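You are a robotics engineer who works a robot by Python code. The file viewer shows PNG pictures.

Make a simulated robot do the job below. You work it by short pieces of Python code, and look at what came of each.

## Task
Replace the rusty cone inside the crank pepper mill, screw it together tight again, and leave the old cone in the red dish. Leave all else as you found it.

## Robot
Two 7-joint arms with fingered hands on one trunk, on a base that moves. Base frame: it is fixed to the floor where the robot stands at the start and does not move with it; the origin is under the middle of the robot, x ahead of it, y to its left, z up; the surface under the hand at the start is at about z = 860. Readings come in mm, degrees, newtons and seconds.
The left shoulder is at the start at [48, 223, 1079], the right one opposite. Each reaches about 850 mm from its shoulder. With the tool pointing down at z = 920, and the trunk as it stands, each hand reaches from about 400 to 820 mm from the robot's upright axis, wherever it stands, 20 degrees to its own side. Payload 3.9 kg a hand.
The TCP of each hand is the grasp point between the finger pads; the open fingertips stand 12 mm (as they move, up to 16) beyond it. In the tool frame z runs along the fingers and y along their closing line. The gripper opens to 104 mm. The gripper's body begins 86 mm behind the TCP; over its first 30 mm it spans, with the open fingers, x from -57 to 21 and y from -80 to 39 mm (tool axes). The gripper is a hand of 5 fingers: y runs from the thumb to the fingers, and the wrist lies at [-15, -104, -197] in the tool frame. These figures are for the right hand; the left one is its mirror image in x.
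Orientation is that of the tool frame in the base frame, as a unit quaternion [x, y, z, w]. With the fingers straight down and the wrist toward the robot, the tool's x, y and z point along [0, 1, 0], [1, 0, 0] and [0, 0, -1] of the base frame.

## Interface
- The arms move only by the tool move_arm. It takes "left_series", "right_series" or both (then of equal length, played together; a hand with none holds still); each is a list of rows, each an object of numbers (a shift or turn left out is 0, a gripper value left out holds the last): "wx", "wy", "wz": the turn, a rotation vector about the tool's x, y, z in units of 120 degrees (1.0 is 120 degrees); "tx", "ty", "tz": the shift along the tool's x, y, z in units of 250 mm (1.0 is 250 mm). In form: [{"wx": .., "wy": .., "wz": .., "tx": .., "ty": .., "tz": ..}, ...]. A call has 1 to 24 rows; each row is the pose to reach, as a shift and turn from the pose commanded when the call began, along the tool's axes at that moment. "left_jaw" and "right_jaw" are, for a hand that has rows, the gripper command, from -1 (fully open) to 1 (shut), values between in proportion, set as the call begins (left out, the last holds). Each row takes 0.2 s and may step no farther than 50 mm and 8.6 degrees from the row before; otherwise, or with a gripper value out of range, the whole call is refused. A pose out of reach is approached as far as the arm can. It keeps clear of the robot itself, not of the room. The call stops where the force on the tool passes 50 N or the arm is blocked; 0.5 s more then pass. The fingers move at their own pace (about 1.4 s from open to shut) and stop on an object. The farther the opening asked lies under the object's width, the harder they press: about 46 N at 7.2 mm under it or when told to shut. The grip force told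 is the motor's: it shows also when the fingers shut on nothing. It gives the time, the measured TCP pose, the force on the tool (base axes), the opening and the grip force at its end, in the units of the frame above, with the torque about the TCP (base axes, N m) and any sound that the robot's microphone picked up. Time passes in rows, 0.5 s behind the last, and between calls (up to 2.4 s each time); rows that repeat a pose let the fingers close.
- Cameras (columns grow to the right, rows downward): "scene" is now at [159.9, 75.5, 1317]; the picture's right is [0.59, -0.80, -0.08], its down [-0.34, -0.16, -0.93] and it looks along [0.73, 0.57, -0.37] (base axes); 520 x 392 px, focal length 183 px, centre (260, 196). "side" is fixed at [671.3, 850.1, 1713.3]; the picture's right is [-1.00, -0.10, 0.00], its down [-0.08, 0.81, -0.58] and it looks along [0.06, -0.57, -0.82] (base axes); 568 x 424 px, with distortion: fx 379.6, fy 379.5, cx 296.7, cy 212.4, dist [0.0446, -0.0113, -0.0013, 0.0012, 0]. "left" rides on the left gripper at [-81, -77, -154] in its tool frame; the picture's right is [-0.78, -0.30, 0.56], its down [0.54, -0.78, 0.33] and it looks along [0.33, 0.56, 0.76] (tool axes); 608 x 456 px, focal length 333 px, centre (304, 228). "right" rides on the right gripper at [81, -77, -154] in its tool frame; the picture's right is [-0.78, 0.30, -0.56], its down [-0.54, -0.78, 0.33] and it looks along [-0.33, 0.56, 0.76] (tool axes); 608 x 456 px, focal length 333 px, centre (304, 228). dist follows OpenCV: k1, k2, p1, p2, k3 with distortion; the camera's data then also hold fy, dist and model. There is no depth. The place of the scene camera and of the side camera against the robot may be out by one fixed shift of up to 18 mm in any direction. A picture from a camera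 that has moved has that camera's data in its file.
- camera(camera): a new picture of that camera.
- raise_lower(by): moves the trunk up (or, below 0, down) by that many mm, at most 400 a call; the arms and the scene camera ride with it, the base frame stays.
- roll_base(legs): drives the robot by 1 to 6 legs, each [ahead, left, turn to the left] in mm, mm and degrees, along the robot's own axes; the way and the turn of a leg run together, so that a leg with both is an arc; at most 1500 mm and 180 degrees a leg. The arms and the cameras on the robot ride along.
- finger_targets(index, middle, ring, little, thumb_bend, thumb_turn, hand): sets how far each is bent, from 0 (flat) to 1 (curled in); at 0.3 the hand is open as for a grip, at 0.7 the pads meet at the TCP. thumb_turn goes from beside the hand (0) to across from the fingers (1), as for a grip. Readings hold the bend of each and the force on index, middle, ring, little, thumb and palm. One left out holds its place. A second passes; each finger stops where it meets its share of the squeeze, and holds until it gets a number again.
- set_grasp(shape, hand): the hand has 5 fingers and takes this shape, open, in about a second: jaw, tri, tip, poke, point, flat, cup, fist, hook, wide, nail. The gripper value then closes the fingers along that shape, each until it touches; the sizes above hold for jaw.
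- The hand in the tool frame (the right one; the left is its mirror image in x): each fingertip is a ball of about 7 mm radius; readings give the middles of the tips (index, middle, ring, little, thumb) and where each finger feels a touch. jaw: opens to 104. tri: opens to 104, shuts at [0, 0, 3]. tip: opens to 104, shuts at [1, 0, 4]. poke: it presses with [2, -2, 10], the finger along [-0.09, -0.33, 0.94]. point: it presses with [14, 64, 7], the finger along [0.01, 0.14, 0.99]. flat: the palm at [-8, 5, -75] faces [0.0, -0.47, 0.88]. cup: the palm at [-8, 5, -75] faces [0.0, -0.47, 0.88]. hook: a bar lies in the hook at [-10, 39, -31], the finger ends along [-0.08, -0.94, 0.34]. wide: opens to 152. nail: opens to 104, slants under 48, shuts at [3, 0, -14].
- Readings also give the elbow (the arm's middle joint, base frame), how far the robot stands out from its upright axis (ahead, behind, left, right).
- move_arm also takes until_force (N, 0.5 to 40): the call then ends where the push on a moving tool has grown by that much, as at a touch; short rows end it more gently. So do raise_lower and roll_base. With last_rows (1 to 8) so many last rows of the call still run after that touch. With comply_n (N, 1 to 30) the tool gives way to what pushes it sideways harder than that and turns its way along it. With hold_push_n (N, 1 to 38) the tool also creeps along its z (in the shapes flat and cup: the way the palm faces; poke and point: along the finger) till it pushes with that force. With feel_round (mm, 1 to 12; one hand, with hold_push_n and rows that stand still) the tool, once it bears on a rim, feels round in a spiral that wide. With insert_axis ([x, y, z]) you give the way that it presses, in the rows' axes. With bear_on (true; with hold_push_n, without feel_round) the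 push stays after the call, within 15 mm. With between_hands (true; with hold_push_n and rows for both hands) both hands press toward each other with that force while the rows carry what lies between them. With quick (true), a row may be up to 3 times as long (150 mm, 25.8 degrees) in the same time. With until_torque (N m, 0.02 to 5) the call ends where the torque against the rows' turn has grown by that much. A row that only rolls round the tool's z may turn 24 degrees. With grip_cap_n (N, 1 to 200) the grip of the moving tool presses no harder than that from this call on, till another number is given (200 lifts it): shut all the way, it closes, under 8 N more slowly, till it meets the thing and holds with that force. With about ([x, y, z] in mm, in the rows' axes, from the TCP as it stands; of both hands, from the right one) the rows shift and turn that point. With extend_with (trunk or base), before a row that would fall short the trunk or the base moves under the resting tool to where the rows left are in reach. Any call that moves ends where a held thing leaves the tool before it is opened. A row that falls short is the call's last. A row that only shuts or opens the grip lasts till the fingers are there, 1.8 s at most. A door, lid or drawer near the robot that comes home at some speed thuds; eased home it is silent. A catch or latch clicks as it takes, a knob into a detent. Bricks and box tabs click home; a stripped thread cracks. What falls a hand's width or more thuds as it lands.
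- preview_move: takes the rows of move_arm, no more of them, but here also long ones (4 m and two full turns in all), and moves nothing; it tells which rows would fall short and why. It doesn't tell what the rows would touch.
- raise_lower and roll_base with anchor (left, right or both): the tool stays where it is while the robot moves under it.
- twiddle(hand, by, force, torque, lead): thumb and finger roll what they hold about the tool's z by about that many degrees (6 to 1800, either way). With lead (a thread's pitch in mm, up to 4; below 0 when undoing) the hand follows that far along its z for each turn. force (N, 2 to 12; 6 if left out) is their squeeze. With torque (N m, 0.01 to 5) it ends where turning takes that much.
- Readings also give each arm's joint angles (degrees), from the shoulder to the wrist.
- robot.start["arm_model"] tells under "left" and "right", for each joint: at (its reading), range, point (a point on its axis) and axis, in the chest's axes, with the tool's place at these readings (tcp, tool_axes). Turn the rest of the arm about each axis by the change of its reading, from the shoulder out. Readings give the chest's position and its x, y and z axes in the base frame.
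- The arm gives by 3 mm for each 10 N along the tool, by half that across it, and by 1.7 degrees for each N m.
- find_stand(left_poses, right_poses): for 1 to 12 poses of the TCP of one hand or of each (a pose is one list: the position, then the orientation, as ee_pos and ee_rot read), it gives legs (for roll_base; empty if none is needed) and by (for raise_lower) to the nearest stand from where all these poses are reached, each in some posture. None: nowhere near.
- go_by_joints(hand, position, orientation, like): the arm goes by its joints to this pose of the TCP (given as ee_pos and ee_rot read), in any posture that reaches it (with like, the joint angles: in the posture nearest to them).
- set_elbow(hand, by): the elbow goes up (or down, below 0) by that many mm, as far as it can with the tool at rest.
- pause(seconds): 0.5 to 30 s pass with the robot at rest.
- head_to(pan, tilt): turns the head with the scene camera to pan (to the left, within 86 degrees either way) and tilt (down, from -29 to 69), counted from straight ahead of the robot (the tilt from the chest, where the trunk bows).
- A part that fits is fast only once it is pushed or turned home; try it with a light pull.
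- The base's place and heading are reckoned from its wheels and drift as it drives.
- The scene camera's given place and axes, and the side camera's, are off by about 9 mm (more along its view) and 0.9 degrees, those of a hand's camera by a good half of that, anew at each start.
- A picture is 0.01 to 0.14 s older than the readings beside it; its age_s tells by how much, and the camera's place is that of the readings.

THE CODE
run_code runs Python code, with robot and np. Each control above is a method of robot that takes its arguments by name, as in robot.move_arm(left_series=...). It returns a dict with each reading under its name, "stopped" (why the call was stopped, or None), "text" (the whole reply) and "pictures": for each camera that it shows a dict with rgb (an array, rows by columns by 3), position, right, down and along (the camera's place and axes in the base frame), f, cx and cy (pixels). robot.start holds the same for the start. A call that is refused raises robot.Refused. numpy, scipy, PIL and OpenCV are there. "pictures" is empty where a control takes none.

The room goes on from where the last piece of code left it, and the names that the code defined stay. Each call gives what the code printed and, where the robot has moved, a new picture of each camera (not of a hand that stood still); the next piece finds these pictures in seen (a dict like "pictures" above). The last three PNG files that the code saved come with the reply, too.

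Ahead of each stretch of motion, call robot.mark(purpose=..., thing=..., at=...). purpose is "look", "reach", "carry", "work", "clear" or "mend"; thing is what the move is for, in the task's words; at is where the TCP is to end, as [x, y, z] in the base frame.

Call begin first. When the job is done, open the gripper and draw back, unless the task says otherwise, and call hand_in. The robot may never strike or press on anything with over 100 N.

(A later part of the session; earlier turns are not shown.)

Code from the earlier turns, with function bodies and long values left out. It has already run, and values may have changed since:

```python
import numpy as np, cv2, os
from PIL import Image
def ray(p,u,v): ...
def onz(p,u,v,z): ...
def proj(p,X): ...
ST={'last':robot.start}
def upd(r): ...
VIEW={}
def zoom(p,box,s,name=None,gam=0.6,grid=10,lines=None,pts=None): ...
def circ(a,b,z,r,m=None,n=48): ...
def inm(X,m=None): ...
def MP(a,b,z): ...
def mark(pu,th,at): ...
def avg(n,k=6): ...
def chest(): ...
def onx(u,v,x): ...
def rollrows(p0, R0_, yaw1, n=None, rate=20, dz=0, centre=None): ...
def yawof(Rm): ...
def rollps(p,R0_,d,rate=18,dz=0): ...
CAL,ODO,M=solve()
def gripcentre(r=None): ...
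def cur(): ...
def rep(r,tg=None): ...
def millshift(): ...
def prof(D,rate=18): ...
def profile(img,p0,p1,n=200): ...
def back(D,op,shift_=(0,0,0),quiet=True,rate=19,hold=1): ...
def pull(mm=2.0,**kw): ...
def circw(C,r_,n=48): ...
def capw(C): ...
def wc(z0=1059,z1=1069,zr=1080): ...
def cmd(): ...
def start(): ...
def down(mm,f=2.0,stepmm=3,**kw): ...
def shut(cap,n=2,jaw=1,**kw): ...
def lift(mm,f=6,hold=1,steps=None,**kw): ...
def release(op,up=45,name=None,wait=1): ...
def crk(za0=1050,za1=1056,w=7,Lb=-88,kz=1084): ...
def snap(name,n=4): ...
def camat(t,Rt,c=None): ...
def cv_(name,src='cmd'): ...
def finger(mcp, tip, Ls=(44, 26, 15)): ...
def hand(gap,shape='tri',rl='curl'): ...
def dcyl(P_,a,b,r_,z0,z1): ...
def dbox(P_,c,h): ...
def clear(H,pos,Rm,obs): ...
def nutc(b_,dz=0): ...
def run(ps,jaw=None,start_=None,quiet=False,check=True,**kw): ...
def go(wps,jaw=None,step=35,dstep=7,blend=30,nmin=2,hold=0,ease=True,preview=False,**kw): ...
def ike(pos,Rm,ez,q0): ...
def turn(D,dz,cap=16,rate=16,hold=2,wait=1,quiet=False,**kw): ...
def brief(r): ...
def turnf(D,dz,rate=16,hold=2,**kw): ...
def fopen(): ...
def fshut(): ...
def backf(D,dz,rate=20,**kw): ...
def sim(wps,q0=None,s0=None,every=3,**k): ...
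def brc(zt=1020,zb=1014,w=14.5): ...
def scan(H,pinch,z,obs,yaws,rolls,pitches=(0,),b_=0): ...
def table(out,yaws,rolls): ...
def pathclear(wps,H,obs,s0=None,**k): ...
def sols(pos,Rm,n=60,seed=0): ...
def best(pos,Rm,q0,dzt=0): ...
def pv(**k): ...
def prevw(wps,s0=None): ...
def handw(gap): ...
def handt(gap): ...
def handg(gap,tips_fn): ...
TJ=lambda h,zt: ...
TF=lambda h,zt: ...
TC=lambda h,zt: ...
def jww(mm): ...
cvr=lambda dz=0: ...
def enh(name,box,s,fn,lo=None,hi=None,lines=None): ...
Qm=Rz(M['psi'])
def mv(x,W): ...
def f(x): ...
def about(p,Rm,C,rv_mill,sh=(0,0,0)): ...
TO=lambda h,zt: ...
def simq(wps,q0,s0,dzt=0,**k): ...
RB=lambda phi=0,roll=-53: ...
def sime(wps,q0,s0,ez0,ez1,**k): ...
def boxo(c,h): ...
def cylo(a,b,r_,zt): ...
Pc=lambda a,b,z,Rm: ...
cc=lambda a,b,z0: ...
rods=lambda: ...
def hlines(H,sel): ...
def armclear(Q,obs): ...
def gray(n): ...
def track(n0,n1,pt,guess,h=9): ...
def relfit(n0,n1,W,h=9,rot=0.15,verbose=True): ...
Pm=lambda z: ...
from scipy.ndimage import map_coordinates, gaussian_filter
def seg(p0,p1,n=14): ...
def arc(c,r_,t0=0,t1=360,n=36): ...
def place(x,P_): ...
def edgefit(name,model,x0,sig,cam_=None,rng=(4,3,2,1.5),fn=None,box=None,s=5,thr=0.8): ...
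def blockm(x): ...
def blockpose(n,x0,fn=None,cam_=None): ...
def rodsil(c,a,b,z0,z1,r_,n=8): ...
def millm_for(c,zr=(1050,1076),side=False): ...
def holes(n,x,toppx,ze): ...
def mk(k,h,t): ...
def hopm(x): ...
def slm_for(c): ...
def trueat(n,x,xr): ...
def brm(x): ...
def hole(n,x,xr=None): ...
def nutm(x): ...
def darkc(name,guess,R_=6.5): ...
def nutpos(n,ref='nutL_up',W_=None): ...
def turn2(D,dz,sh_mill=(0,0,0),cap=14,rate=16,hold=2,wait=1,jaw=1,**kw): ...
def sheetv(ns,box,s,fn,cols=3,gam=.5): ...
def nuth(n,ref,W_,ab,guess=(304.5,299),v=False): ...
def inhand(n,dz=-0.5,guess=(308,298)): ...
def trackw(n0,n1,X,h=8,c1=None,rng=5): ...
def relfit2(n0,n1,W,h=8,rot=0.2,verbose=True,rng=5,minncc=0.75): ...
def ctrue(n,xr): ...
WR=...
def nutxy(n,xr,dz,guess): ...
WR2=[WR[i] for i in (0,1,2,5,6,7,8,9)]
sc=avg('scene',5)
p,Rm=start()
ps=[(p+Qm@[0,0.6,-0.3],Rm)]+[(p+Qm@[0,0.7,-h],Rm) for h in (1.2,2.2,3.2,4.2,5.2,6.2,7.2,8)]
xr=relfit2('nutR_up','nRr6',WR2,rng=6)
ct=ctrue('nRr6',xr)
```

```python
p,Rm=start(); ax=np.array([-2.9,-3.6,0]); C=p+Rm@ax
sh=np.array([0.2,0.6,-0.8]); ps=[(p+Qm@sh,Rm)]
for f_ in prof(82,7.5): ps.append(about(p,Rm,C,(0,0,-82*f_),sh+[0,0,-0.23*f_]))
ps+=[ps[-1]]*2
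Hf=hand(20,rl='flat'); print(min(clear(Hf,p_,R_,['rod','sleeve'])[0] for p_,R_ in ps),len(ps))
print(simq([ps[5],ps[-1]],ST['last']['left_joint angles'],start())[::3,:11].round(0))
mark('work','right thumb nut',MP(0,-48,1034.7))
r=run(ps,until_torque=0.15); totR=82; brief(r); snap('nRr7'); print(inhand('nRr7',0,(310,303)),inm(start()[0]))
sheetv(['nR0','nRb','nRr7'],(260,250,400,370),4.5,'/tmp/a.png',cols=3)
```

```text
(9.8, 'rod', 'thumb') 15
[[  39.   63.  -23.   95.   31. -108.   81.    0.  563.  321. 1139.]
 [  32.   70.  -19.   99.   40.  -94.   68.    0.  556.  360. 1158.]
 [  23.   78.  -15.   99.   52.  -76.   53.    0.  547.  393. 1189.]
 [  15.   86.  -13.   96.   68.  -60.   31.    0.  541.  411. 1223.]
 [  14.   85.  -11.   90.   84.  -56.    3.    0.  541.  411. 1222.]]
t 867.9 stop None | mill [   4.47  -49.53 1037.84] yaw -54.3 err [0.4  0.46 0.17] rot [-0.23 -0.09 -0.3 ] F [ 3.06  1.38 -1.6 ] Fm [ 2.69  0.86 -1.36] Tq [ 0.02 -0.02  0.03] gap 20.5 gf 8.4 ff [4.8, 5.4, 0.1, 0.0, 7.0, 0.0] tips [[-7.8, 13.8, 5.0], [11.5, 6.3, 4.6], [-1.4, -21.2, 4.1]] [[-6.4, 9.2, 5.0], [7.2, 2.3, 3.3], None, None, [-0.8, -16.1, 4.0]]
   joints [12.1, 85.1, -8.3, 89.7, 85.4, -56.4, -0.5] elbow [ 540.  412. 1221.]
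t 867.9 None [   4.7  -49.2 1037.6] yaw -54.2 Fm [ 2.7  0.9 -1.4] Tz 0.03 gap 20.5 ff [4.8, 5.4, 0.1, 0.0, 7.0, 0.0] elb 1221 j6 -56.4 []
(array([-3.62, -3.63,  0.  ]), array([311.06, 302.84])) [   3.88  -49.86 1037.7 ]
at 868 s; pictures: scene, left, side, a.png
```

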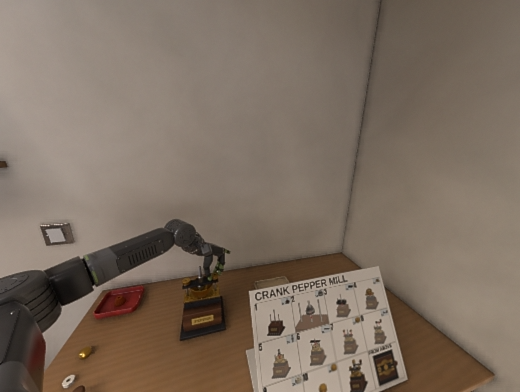

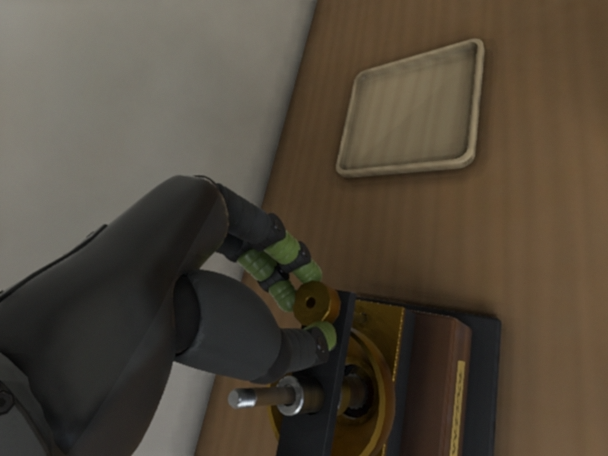

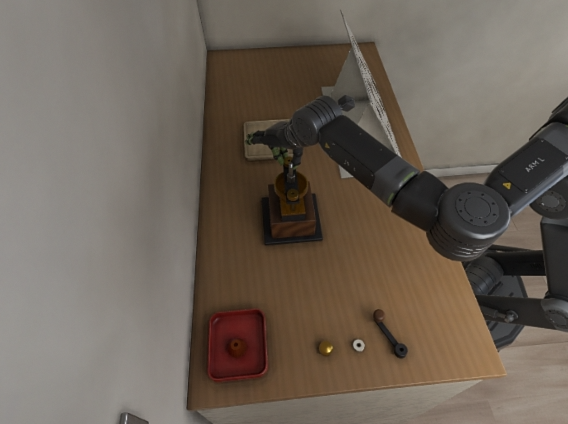

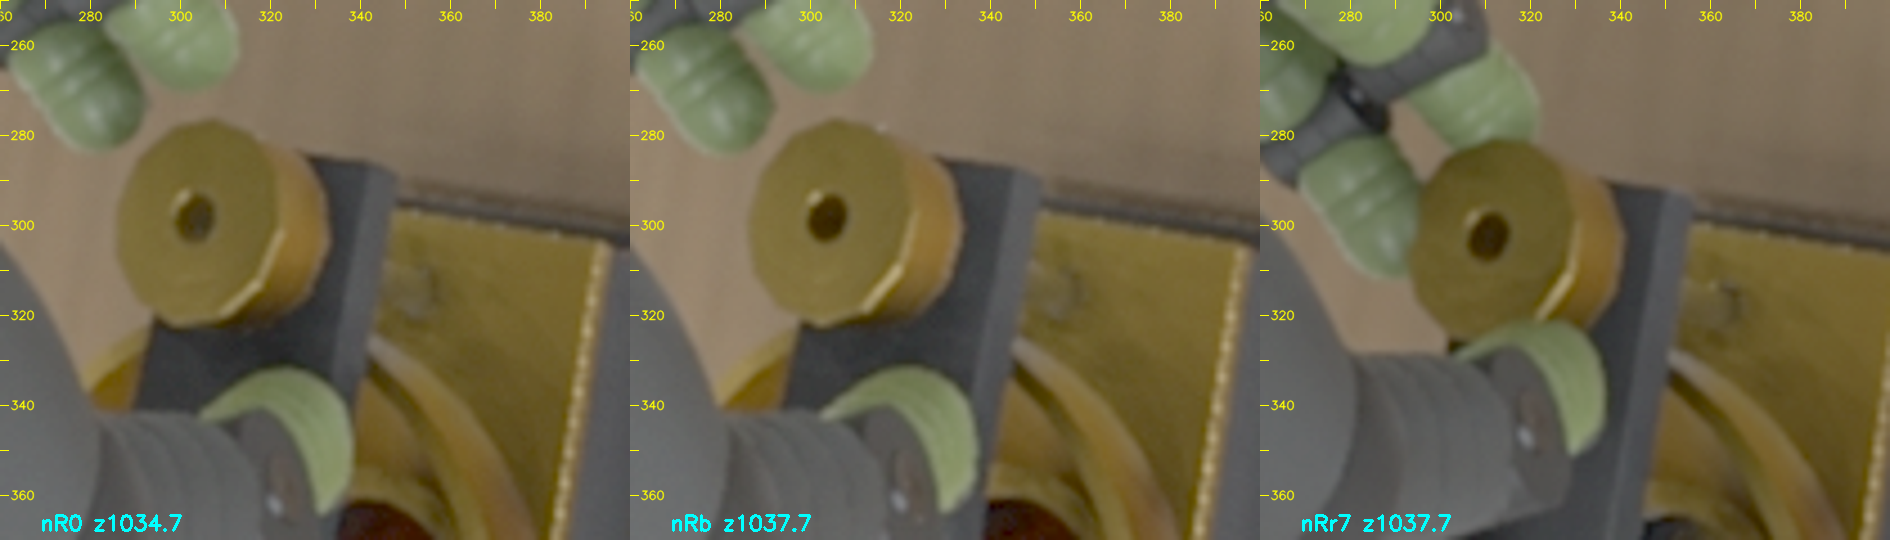

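```python
def fopen(): return upd(robot.finger_targets(index=0.56,middle=0.56,thumb_bend=0.55,thumb_turn=1.0,hand='left'))
def backg(D,target,rate=20,**kw):
    p,Rm=start(); s=Rm.T@(np.array(target)-p)
    for rt in (rate,8):
        n=int(np.ceil(abs(D)/rt))+2; w=np.ones(n); w[0]=.5; w[-1]=.2; w[-2]=.6
        rows=[dict(tx=float(s[0]*f_/250),ty=float(s[1]*f_/250),tz=float(s[2]*f_/250),wz=float(-D*f_/120)) for f_ in np.cumsum(w)/w.sum()]
        t=robot.preview_move(left_series=rows)['text']; assert t.startswith('every row is in reach'),t[:400]
        try: return upd(robot.move_arm(left_series=rows,**kw))
        except robot.Refused as ex: print('refused',ex)
r=fopen(); print(r['left_finger forces'],[r['left_fingertips'][i] for i in (0,1,4)]); snap('nRr8')
r=backg(84,MP(0.5,-47.6,1038.7)); brief(r); print(r['left_joint angles'])
r=fshut(); rep(r); print(gripcentre())
r=turnf(-84,-0.23,until_torque=0.15); totR+=84
snap('nRr9'); sheetv(['nRr7','nRr8','nRr9'],(260,250,400,370),4.5,'/tmp/a.png',cols=3)
```

```text
[0.0, 0.0, 0.1, 0.0, 0.0, 0.1] [[-5.8, 25.2, 3.8], [11.1, 24.9, 4.6], [0.2, -28.6, 2.1]]
t 871.1 None [   0.2  -46.7 1039.4] yaw 30.0 Fm [0.1 1.1 1. ] Tz 0.02 gap 38.4 ff [0.0, 0.1, 0.0, 0.1, 0.0, 0.0] elb 1129 j6 -112.6 []
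[41.0, 60.5, -22.3, 93.9, 27.9, -112.6, 83.1]
t 872.3 stop None | mill [   0.11  -47.73 1039.53] yaw 30.0 F [ 1.72 -0.58  1.6 ] Fm [-0.53 -0.48  0.69] Tq [0.   0.02 0.06] gap 19.6 gf 12.1 ff [5.9, 7.2, 0.0, 0.1, 11.8, 0.0] tips [[-7.0, 15.2, 6.0], [11.5, 11.6, 6.2], [0.3, -19.3, 5.3]] [[-5.0, 11.1, 5.7], [9.1, 8.1, 6.5], None, None, [0.6, -14.0, 4.8]]
(array([-0.65, -1.48]), np.float64(17.84738041651092))
t 874.2 None [   1.2  -49.4 1040.1] yaw -54.0 Fm [ 1.7 -3.2  0.3] Tz 0.02 gap 19.5 ff [6.7, 8.8, 0.0, 0.1, 10.8, 0.0] elb 1233 j6 -54.2 []
at 874 s; pictures: scene, left, side, a.png
```

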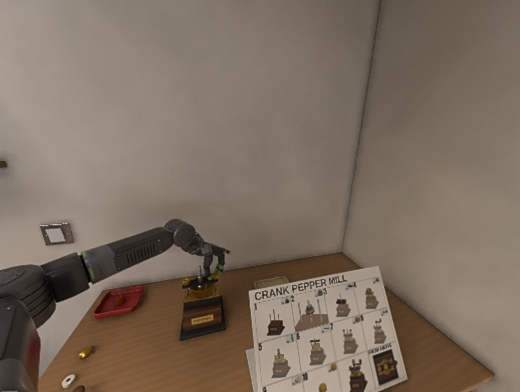

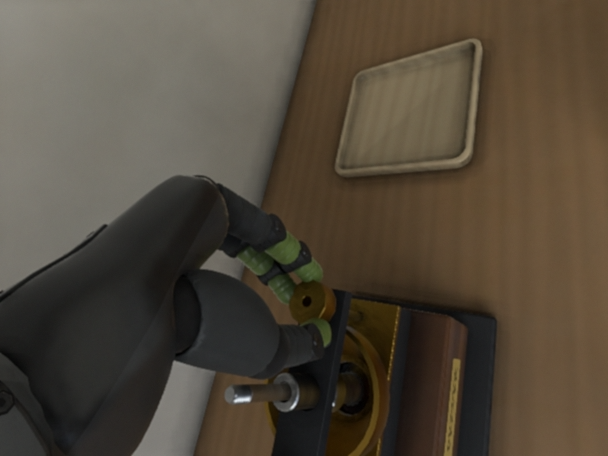

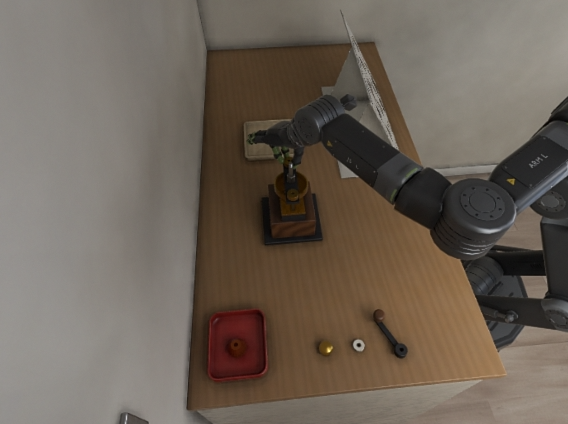

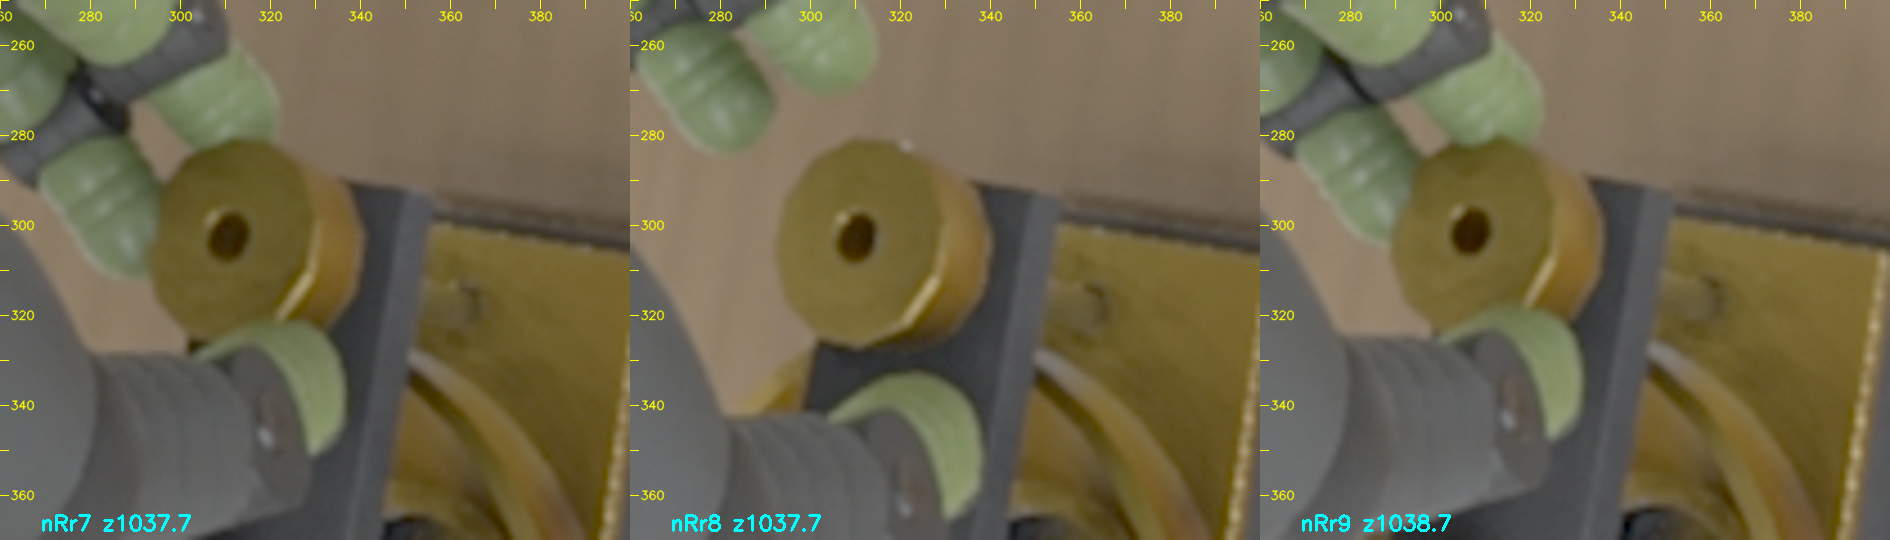

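```python
zR=1038.3
def strokesR(n,D=84,rate=16,tq=0.15):
    global totR,zR
    for k in range(n):
        r=fopen()
        r=backg(-54+D-yawof(start()[1]),MP(0.5,-48.0,zR))
        if r['stopped']: print('back stopped',r['stopped']); return r
        r=fshut(); y0=yawof(start()[1])
        r=turnf(-D,-D/360,rate=rate,until_torque=tq); totR+=y0-yawof(start()[1]); zR=max(zR-D/360,1034.8)
        if r['stopped']: return r
    return r
r=strokesR(7); snap('nRr10'); print(totR,zR,inm(start()[0]),r['left_joint angles'])
c=cv_('nR0')
WQ=[onz(c,u,v,z) for u,v,z in [(353,315,969),(396,303,969),(483,44,877),(338,172,877),(474,162,877),(358,75,877),(466,316,940),(493,316,866)]]
ims=[zoom(VIEW[n],(220,20,540,456),2.2,None,gam=.6,pts=proj(cv_(n),np.array(WQ))) for n in ['nR0','nRr10']]
Image.fromarray(np.hstack(ims)).save('/tmp/b.png')
sheetv(['nR0','nRr9','nRr10'],(260,250,400,370),4.5,'/tmp/a.png',cols=3)
```

```text
t 881.0 None [   1.1  -47.4 1038.9] yaw -54.3 Fm [3.9 1.4 0.9] Tz 0.0 gap 19.9 ff [6.2, 9.2, 0.0, 0.1, 12.1, 0.0] elb 1231 j6 -53.9 []
t 887.2 None [  -0.5  -49.3 1040.2] yaw -54.1 Fm [ 0.3 -3.7  1.2] Tz 0.04 gap 19.1 ff [8.7, 7.9, 0.1, 0.0, 11.3, 0.0] elb 1230 j6 -54.4 []
t 893.4 None [  -0.5  -49.1 1039.2] yaw -53.9 Fm [ 0.1 -2.5  2. ] Tz 0.04 gap 19.7 ff [5.9, 7.0, 0.0, 0.1, 8.4, 0.1] elb 1233 j6 -53.9 []
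t 900.6 None [   0.5  -46.8 1037.9] yaw -53.8 Fm [0.7 0.3 1.4] Tz 0.04 gap 19.7 ff [6.9, 6.8, 0.0, 0.1, 12.0, 0.0] elb 1223 j6 -56.0 []
t 907.4 None [   1.6  -47.7 1037.2] yaw -54.2 Fm [ 0.5 -1.2  1.9] Tz 0.04 gap 19.5 ff [8.7, 7.0, 0.1, 0.0, 12.7, 0.1] elb 1237 j6 -52.6 []
t 913.8 None [  -0.3  -47.6 1039.2] yaw -54.0 Fm [ 0.5 -1.9  2.6] Tz 0.03 gap 20.2 ff [7.0, 6.8, 0.0, 0.1, 10.7, 0.1] elb 1234 j6 -53.5 []
t 920.6 None [  -0.   -49.4 1037.6] yaw -54.0 Fm [-0.4 -3.   1.7] Tz -0.02 gap 20.2 ff [6.1, 7.5, 0.1, 0.0, 9.2, 0.0] elb 1220 j6 -55.8 []
753.9962231611909 1036.6666666666665 [   0.55  -48.01 1036.7 ] [9.6, 85.5, -6.3, 90.4, 85.7, -55.8, 0.3]
at 921 s; pictures: scene, side, b.png, a.png
```

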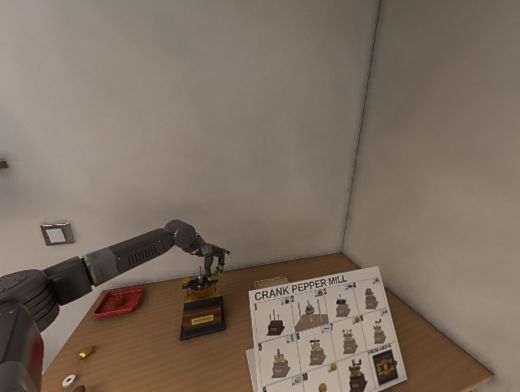

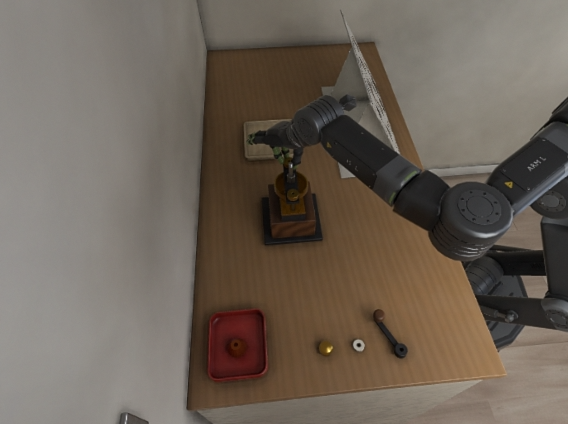

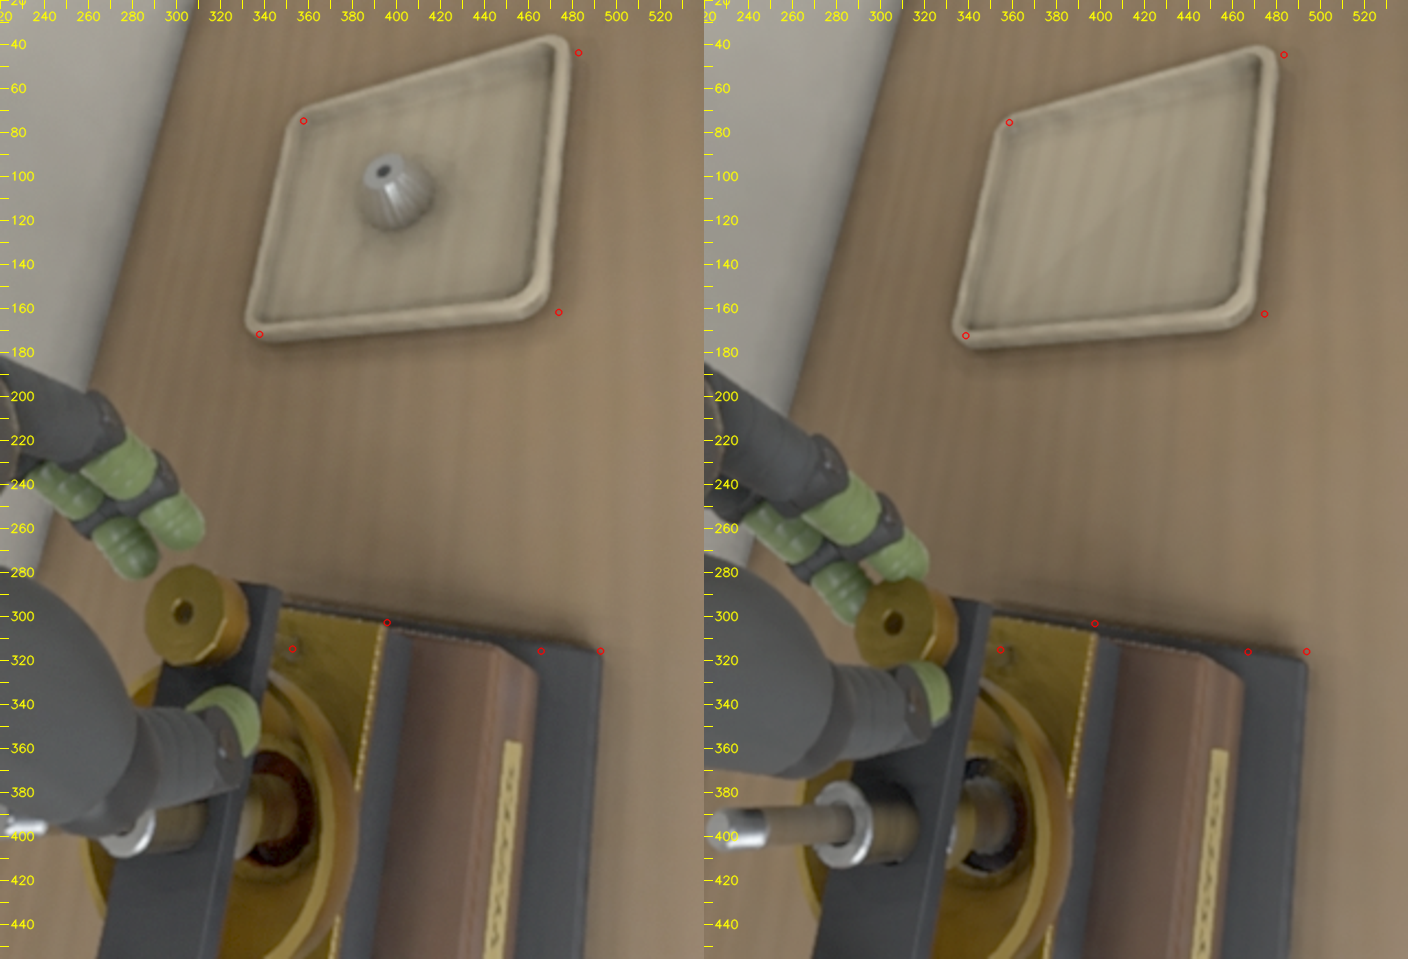

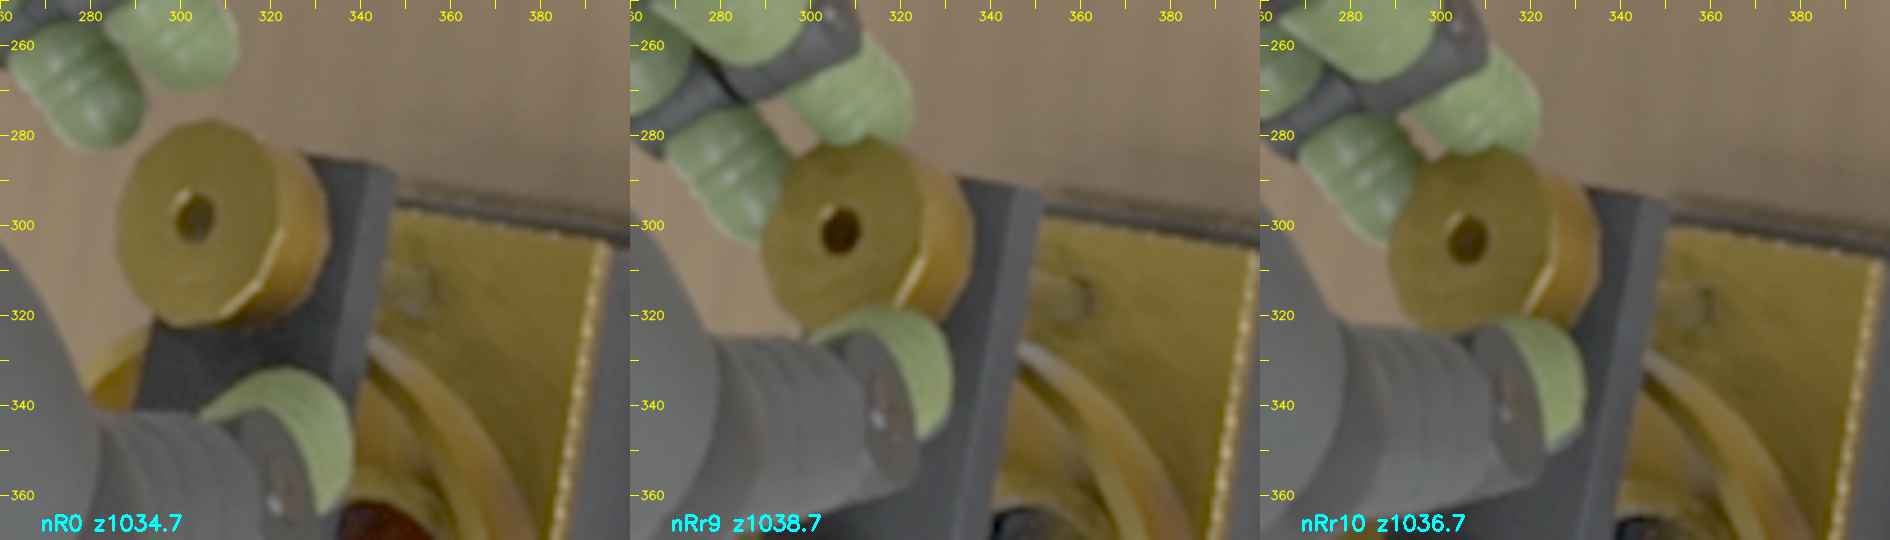

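```python
WQ=[onz(c,u,v,z) for u,v,z in [(352,315,969),(394,304,969),(474,40,877),(336,170,877),(465,160,877),(356,72,877),(447,314,940),(492,316,866),(453,358,915),(385,378,969)]]
XR0=inm(onz(cv_('nR0'),*darkc('nR0',(303.5,298.5)),1033.9))
def nuthR(n,guess=(306,301)):
    import io,contextlib
    with contextlib.redirect_stdout(io.StringIO()):
        xr=relfit2('nR0',n,WQ,rot=.3,rng=6) if n!='nR0' else np.zeros(6)
    o,d=ray(ctrue(n,xr),*darkc(n,guess)); o=inm(o); d=Qm.T@d; s=((XR0[:2]-o[:2])@d[:2])/(d[:2]@d[:2]); X=o+s*d
    # bridge corner
    Bc=onz(cv_('nR0'),341.5,286,1019.5); ct=ctrue(n,xr); m,nc=trackw('nR0',n,Bc,h=5,c1=ct)
    o2,d2=ray(ct,*m); o2=inm(o2); d2=Qm.T@d2; s2=((inm(Bc)[:2]-o2[:2])@d2[:2])/(d2[:2]@d2[:2])
    print(n,'nut top',X.round(2),'bridge end',(o2+s2*d2).round(1),round(nc,2),'cam',xr.round(2))
for n in ['nR0','nR4','nRb','nRr7','nRr8','nRr9','nRr10']: nuthR(n,(310,302) if n in('nRr7','nRr8') else (305,300))
```

```text
nR0 nut top [   1.11  -48.73 1033.9 ] bridge end [ -13.2  -61.  1019.5] 1.0 cam [0. 0. 0. 0. 0. 0.]
nR4 nut top [   1.12  -48.69 1034.7 ] bridge end [ -13.2  -60.9 1019.6] 1.0 cam [ 0.38  0.54  0.23 -0.09 -0.01  0.25]
nRb nut top [   1.12  -48.63 1037.2 ] bridge end [ -13.2  -60.8 1019.9] 1.0 cam [-0.07  0.19  0.77  0.19 -0.2   0.18]
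nRr7 nut top [   1.18  -48.01 1037.64] bridge end [ -12.7  -58.9 1023.3] 0.99 cam [ 1.57  1.11  1.1  -0.13  0.18 -0.11]
nRr8 nut top [   1.19  -47.91 1037.43] bridge end [ -12.8  -59.  1022.7] 0.99 cam [ 0.5   1.12  2.04 -0.17  0.16  0.05]
nRr9 nut top [   1.19  -47.9  1037.84] bridge end [ -12.8  -58.9 1022.9] 0.99 cam [ 1.07 -0.63  1.8   0.06 -0.01  0.04]
nRr10 nut top [   1.15  -48.25 1036.05] bridge end [ -12.9  -59.3 1020.9] 1.0 cam [ 0.23 -1.8   3.04 -0.12  0.22  0.05]
at 921 s; pictures: none, as the robot has not moved
```

```python
zR=1036.3
r=strokesR(7); snap('nRr11'); print(totR,zR,inm(start()[0]),r['left_joint angles'])
if not r['stopped']: nuthR('nRr11',(305,301))
sheetv(['nR0','nRr10','nRr11'],(260,250,400,370),4.5,'/tmp/a.png',cols=3)
```

```text
t 927.2 None [  -1.7  -48.2 1037. ] yaw -54.0 Fm [-3.9 -0.8  2.5] Tz 0.02 gap 19.1 ff [7.1, 6.8, 0.0, 0.1, 14.3, 0.0] elb 1228 j6 -55.0 []
t 934.2 None [   0.1  -47.4 1037. ] yaw -54.0 Fm [-1.5 -0.8  1.2] Tz 0.01 gap 20.2 ff [6.0, 7.1, 0.0, 0.0, 12.3, 0.0] elb 1227 j6 -55.6 []
t 940.5 None [   1.3  -46.9 1035.2] yaw -53.9 Fm [0.5 2.6 1.5] Tz 0.07 gap 19.7 ff [6.5, 7.1, 0.1, 0.0, 13.0, 0.1] elb 1232 j6 -54.0 []
t 947.1 None [   1.   -48.1 1036.2] yaw -53.9 Fm [-1.  -1.4  0.5] Tz 0.02 gap 19.3 ff [5.5, 7.9, 0.0, 0.0, 11.0, 0.0] elb 1232 j6 -53.7 []
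t 954.2 None [  -0.4  -48.4 1036. ] yaw -53.9 Fm [-0.  -3.7  2.5] Tz 0.03 gap 18.0 ff [7.8, 6.5, 0.1, 0.0, 9.7, 0.0] elb 1226 j6 -54.4 []
t 961.4 None [   1.2  -48.8 1033.6] yaw -54.1 Fm [ 2.5 -1.4  0.3] Tz 0.01 gap 15.2 ff [5.3, 2.0, 0.1, 0.0, 5.4, 0.0] elb 1226 j6 -54.1 []
t 967.4 None [  -2.1  -48.9 1035.9] yaw -54.0 Fm [-1.7 -2.9  2.4] Tz 0.03 gap 19.2 ff [6.9, 7.2, 0.0, 0.1, 12.0, 0.0] elb 1232 j6 -53.0 []
1341.9909708029718 1034.8 [   0.5  -48.  1034.7] [8.8, 87.3, -8.3, 90.7, 87.2, -53.0, 0.5]
nRr11 nut top [   1.13  -48.52 1034.31] bridge end [ -12.9  -59.6 1018.8] 1.0 cam [-0.89 -1.43  2.77 -0.12 -0.05  0.03]
at 967 s; pictures: scene, side, a.png
```

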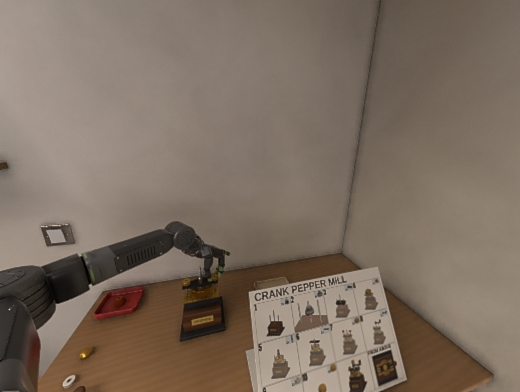

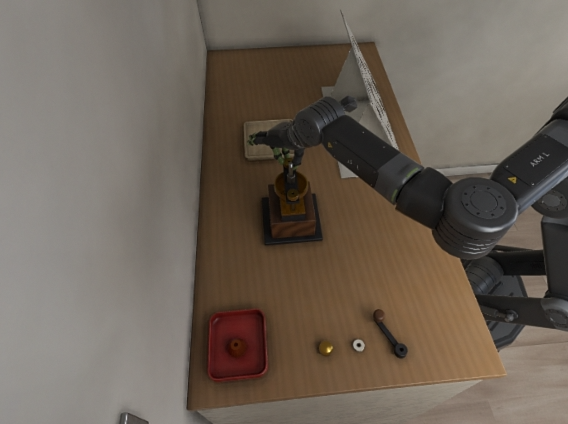

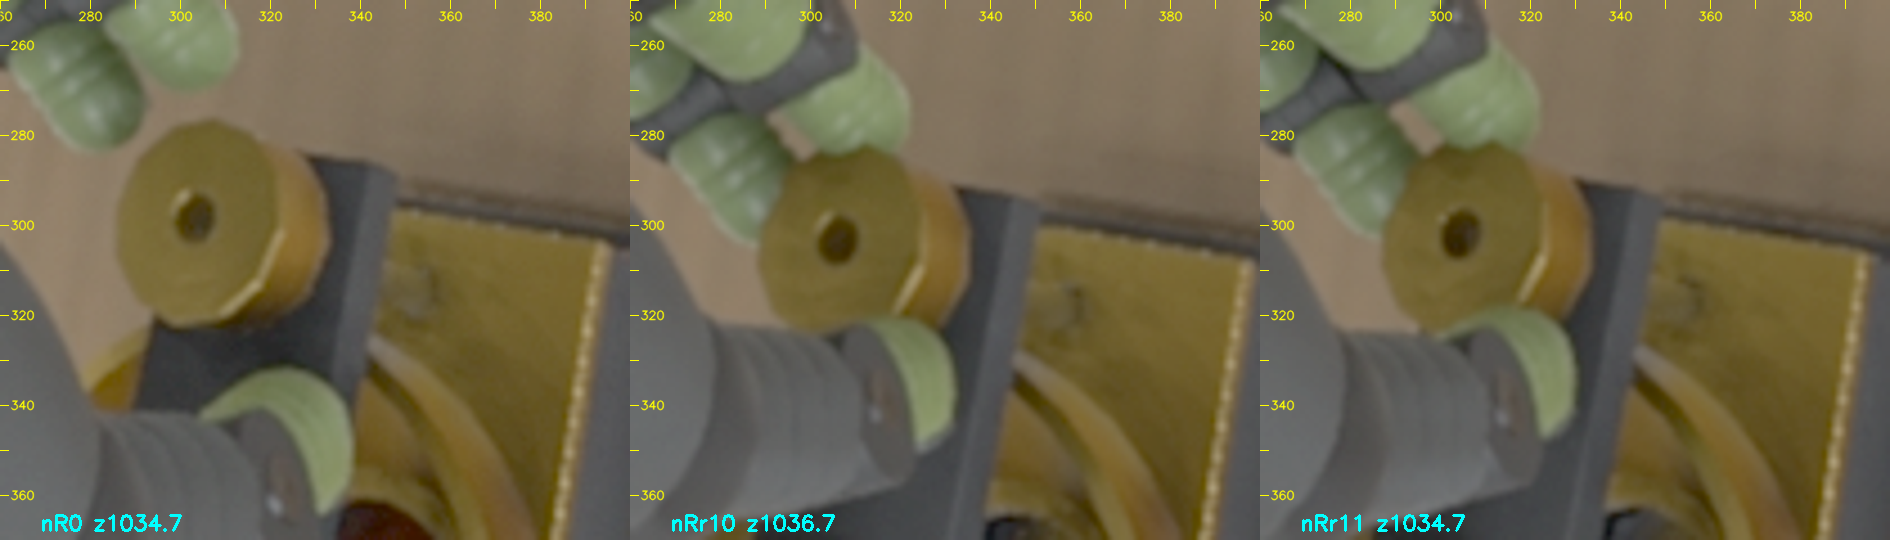

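```python
for k in range(4):
    r=fopen()
    r=backg(30-yawof(start()[1]),MP(0.4,-48.3,1034.5),grip_cap_n=42)
    if r['stopped']: print('back stopped',r['stopped']); break
    r=fshut(); y0=yawof(start()[1]); print('  closed',r['left_finger forces'],gripcentre()[0].round(1),r['left_wrist_torque'])
    r=turnf(-84,-0.1,rate=10 if k==0 else 7,until_torque=0.15); totR+=y0-yawof(start()[1])
    if r['stopped'] or r['left_wrist_torque'][2]>0.1: break
snap('nRr12'); print(totR,inm(start()[0]),yawof(start()[1]),r['left_wrist_torque'])
sheetv(['nRr11','nRr12'],(260,250,400,370),6,'/tmp/a.png',cols=2)
```

```text
closed [10.1, 8.3, 0.0, 0.0, 18.9, 0.0] [ 0.9 -0.8] [0.01, -0.01, 0.05]
t 974.3 None [  -0.8  -48.3 1035.9] yaw -54.1 Fm [-2.  -2.2  0.5] Tz 0.04 gap 18.8 ff [11.3, 8.7, 0.0, 0.0, 18.5, 0.1] elb 1235 j6 -53.0 []
  closed [9.7, 8.1, 0.0, 0.1, 16.4, 0.0] [ 1.  -1.8] [0.01, 0.01, 0.06]
t 981.7 None [   0.   -48.8 1032.6] yaw -53.9 Fm [-0.5 -3.3 -0.4] Tz 0.04 gap 18.8 ff [10.6, 8.9, 0.0, 0.0, 15.1, 0.0] elb 1228 j6 -54.2 []
  closed [9.7, 10.7, 0.0, 0.0, 16.6, 0.1] [ 1.5 -1.3] [0.09, -0.05, 0.07]
t 989.5 None [  -0.1  -47.7 1034.2] yaw -53.9 Fm [-0.6 -0.5  3. ] Tz 0.13 gap 19.0 ff [9.1, 10.6, 0.1, 0.0, 18.6, 0.1] elb 1224 j6 -54.7 []
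1593.9662778608288 [   0.5  -48.2 1034.7] -54.00546555125139 [-0.04, -0.05, 0.13]
at 990 s; pictures: scene, side, a.png
```

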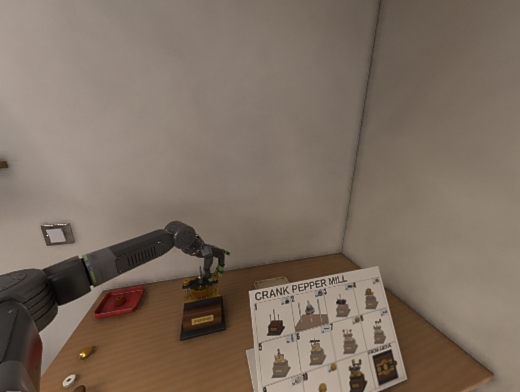

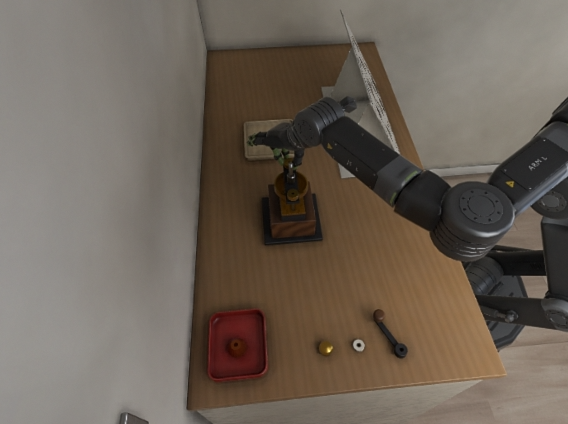

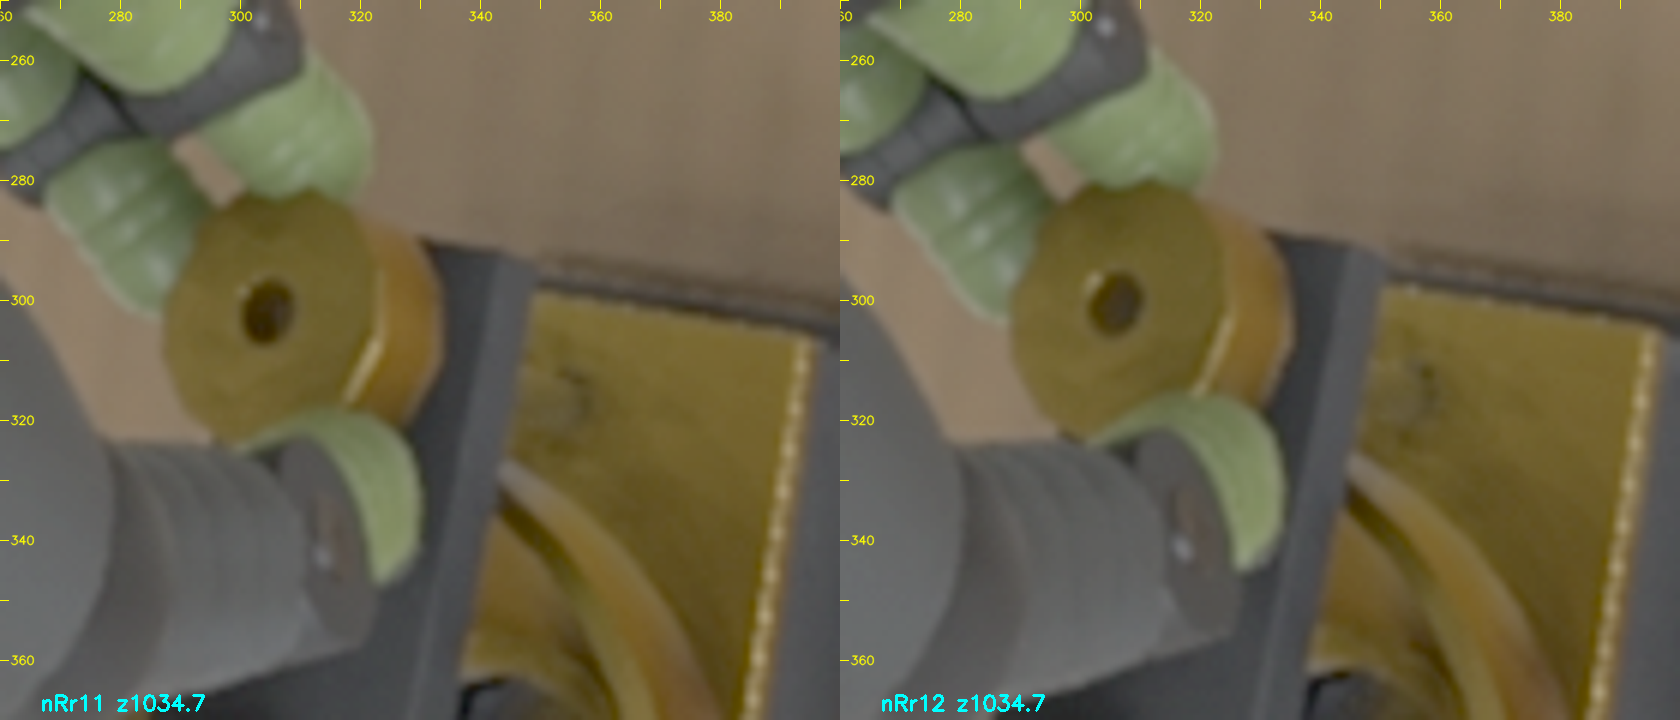

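```python
r=fopen()
r=backg(40,MP(0.3,-48.3,1034.5))
r=fshut(); y0=yawof(start()[1]); print('  closed',r['left_finger forces'],gripcentre()[0].round(1),r['left_wrist_torque']); snap('nRr13a')
rows=[dict(wz=d/120) for d in (2,5,8,11,13,15,17,19,21,23,25,27,27)]
r=upd(robot.move_arm(left_series=rows,until_torque=0.19)); brief(r); totR+=y0-yawof(start()[1]); print(y0-yawof(start()[1]),r['left_wrist_torque'])
snap('nRr13'); sheetv(['nRr13a','nRr13'],(270,260,360,345),9,'/tmp/a.png',cols=2); millshift()
```

```text
closed [10.3, 5.7, 0.1, 0.0, 14.7, 0.0] [-0.8 -1.1] [0.0, -0.01, 0.03]
t 996.0 None [   1.6  -45.6 1033.9] yaw -40.5 Fm [2.  3.8 3.3] Tz 0.08 gap 19.6 ff [11.3, 5.5, 0.1, 0.1, 14.5, 0.1] elb 1227 j6 -56.1 []
26.973697856803796 [-0.02, -0.05, 0.08]
mill shift px [0.03 0.01 1.  ] [0.03 0.03 1.  ]
at 996 s; pictures: scene, left, side, a.png
```

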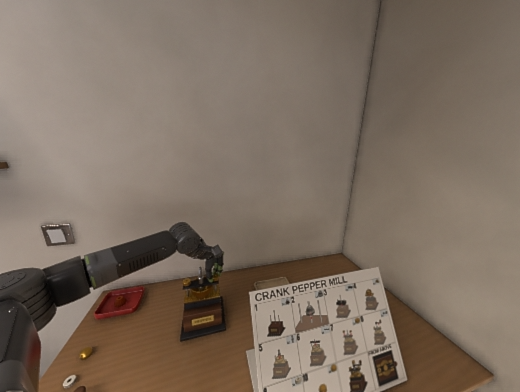

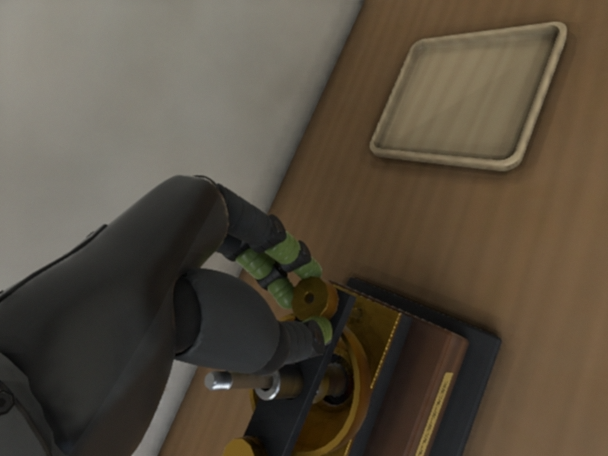

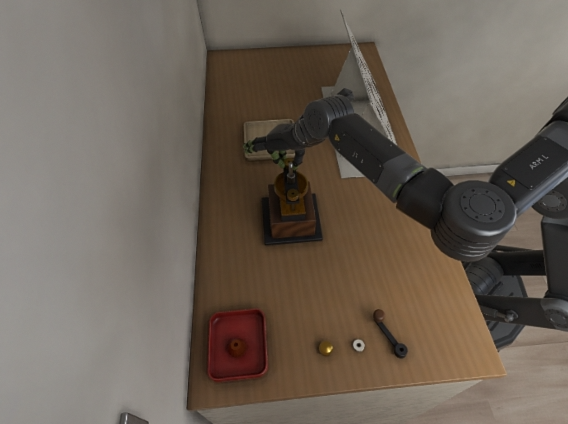

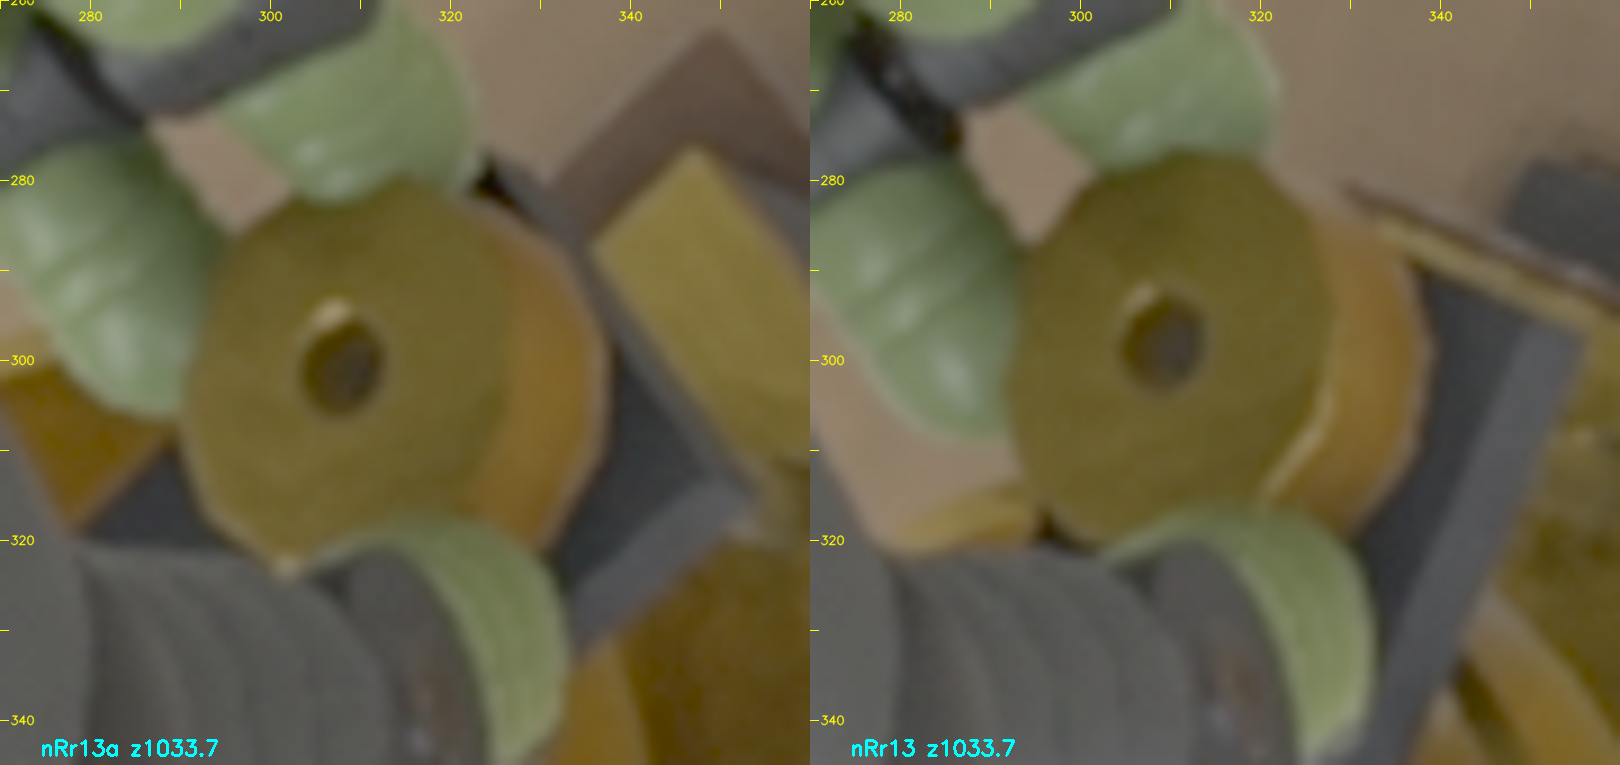

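```python
def phase(n,guess,dz=0.3,fn=None,ranges=((150,235),(345,395)),zt=None):
    c=cv_(n); t,Rr=VIEW[n]['cmd']; zt=zt or t[2]+dz; uvh=darkc(n,guess); C=onz(c,*uvh,zt); yw=yawof(Rr)
    img=VIEW[n]['rgb'].astype(float); img=gaussian_filter(255*(img/255)**0.6,(0.5,0.5,0))
    th=np.radians(np.arange(0,360,2.)); rs=np.arange(9.5,15.5,0.05)
    P_=C+np.stack([rs[None]*np.cos(th[:,None]+np.radians(M['psi'])),rs[None]*np.sin(th[:,None]+np.radians(M['psi'])),0*rs[None]*th[:,None]],-1)
    q=proj(c,P_.reshape(-1,3)).reshape(len(th),len(rs),2)-0.5
    I=np.stack([map_coordinates(img[...,k],[q[...,1],q[...,0]],order=3,mode='nearest') for k in range(3)],-1)
    return I
ims=[]
for n in ['nR0','nRr12','nRr13a','nRr13']:
    I=phase(n,(307,300),zt=1033.9); im=cv2.resize(np.clip(I,0,255).astype(np.uint8).transpose(1,0,2)[::-1].copy(),(1800,300),interpolation=cv2.INTER_CUBIC)
    for d in range(0,360,30): cv2.line(im,(d*5+5,0),(d*5+5,14),(255,255,0),1); cv2.putText(im,str(d),(d*5+8,22),0,.45,(255,255,0),1)
    cv2.putText(im,n,(10,290),0,.7,(0,255,255),2); ims.append(im)
Image.fromarray(np.vstack(ims)).save('/tmp/a.png')
```

```text
at 996 s; pictures: a.png
```

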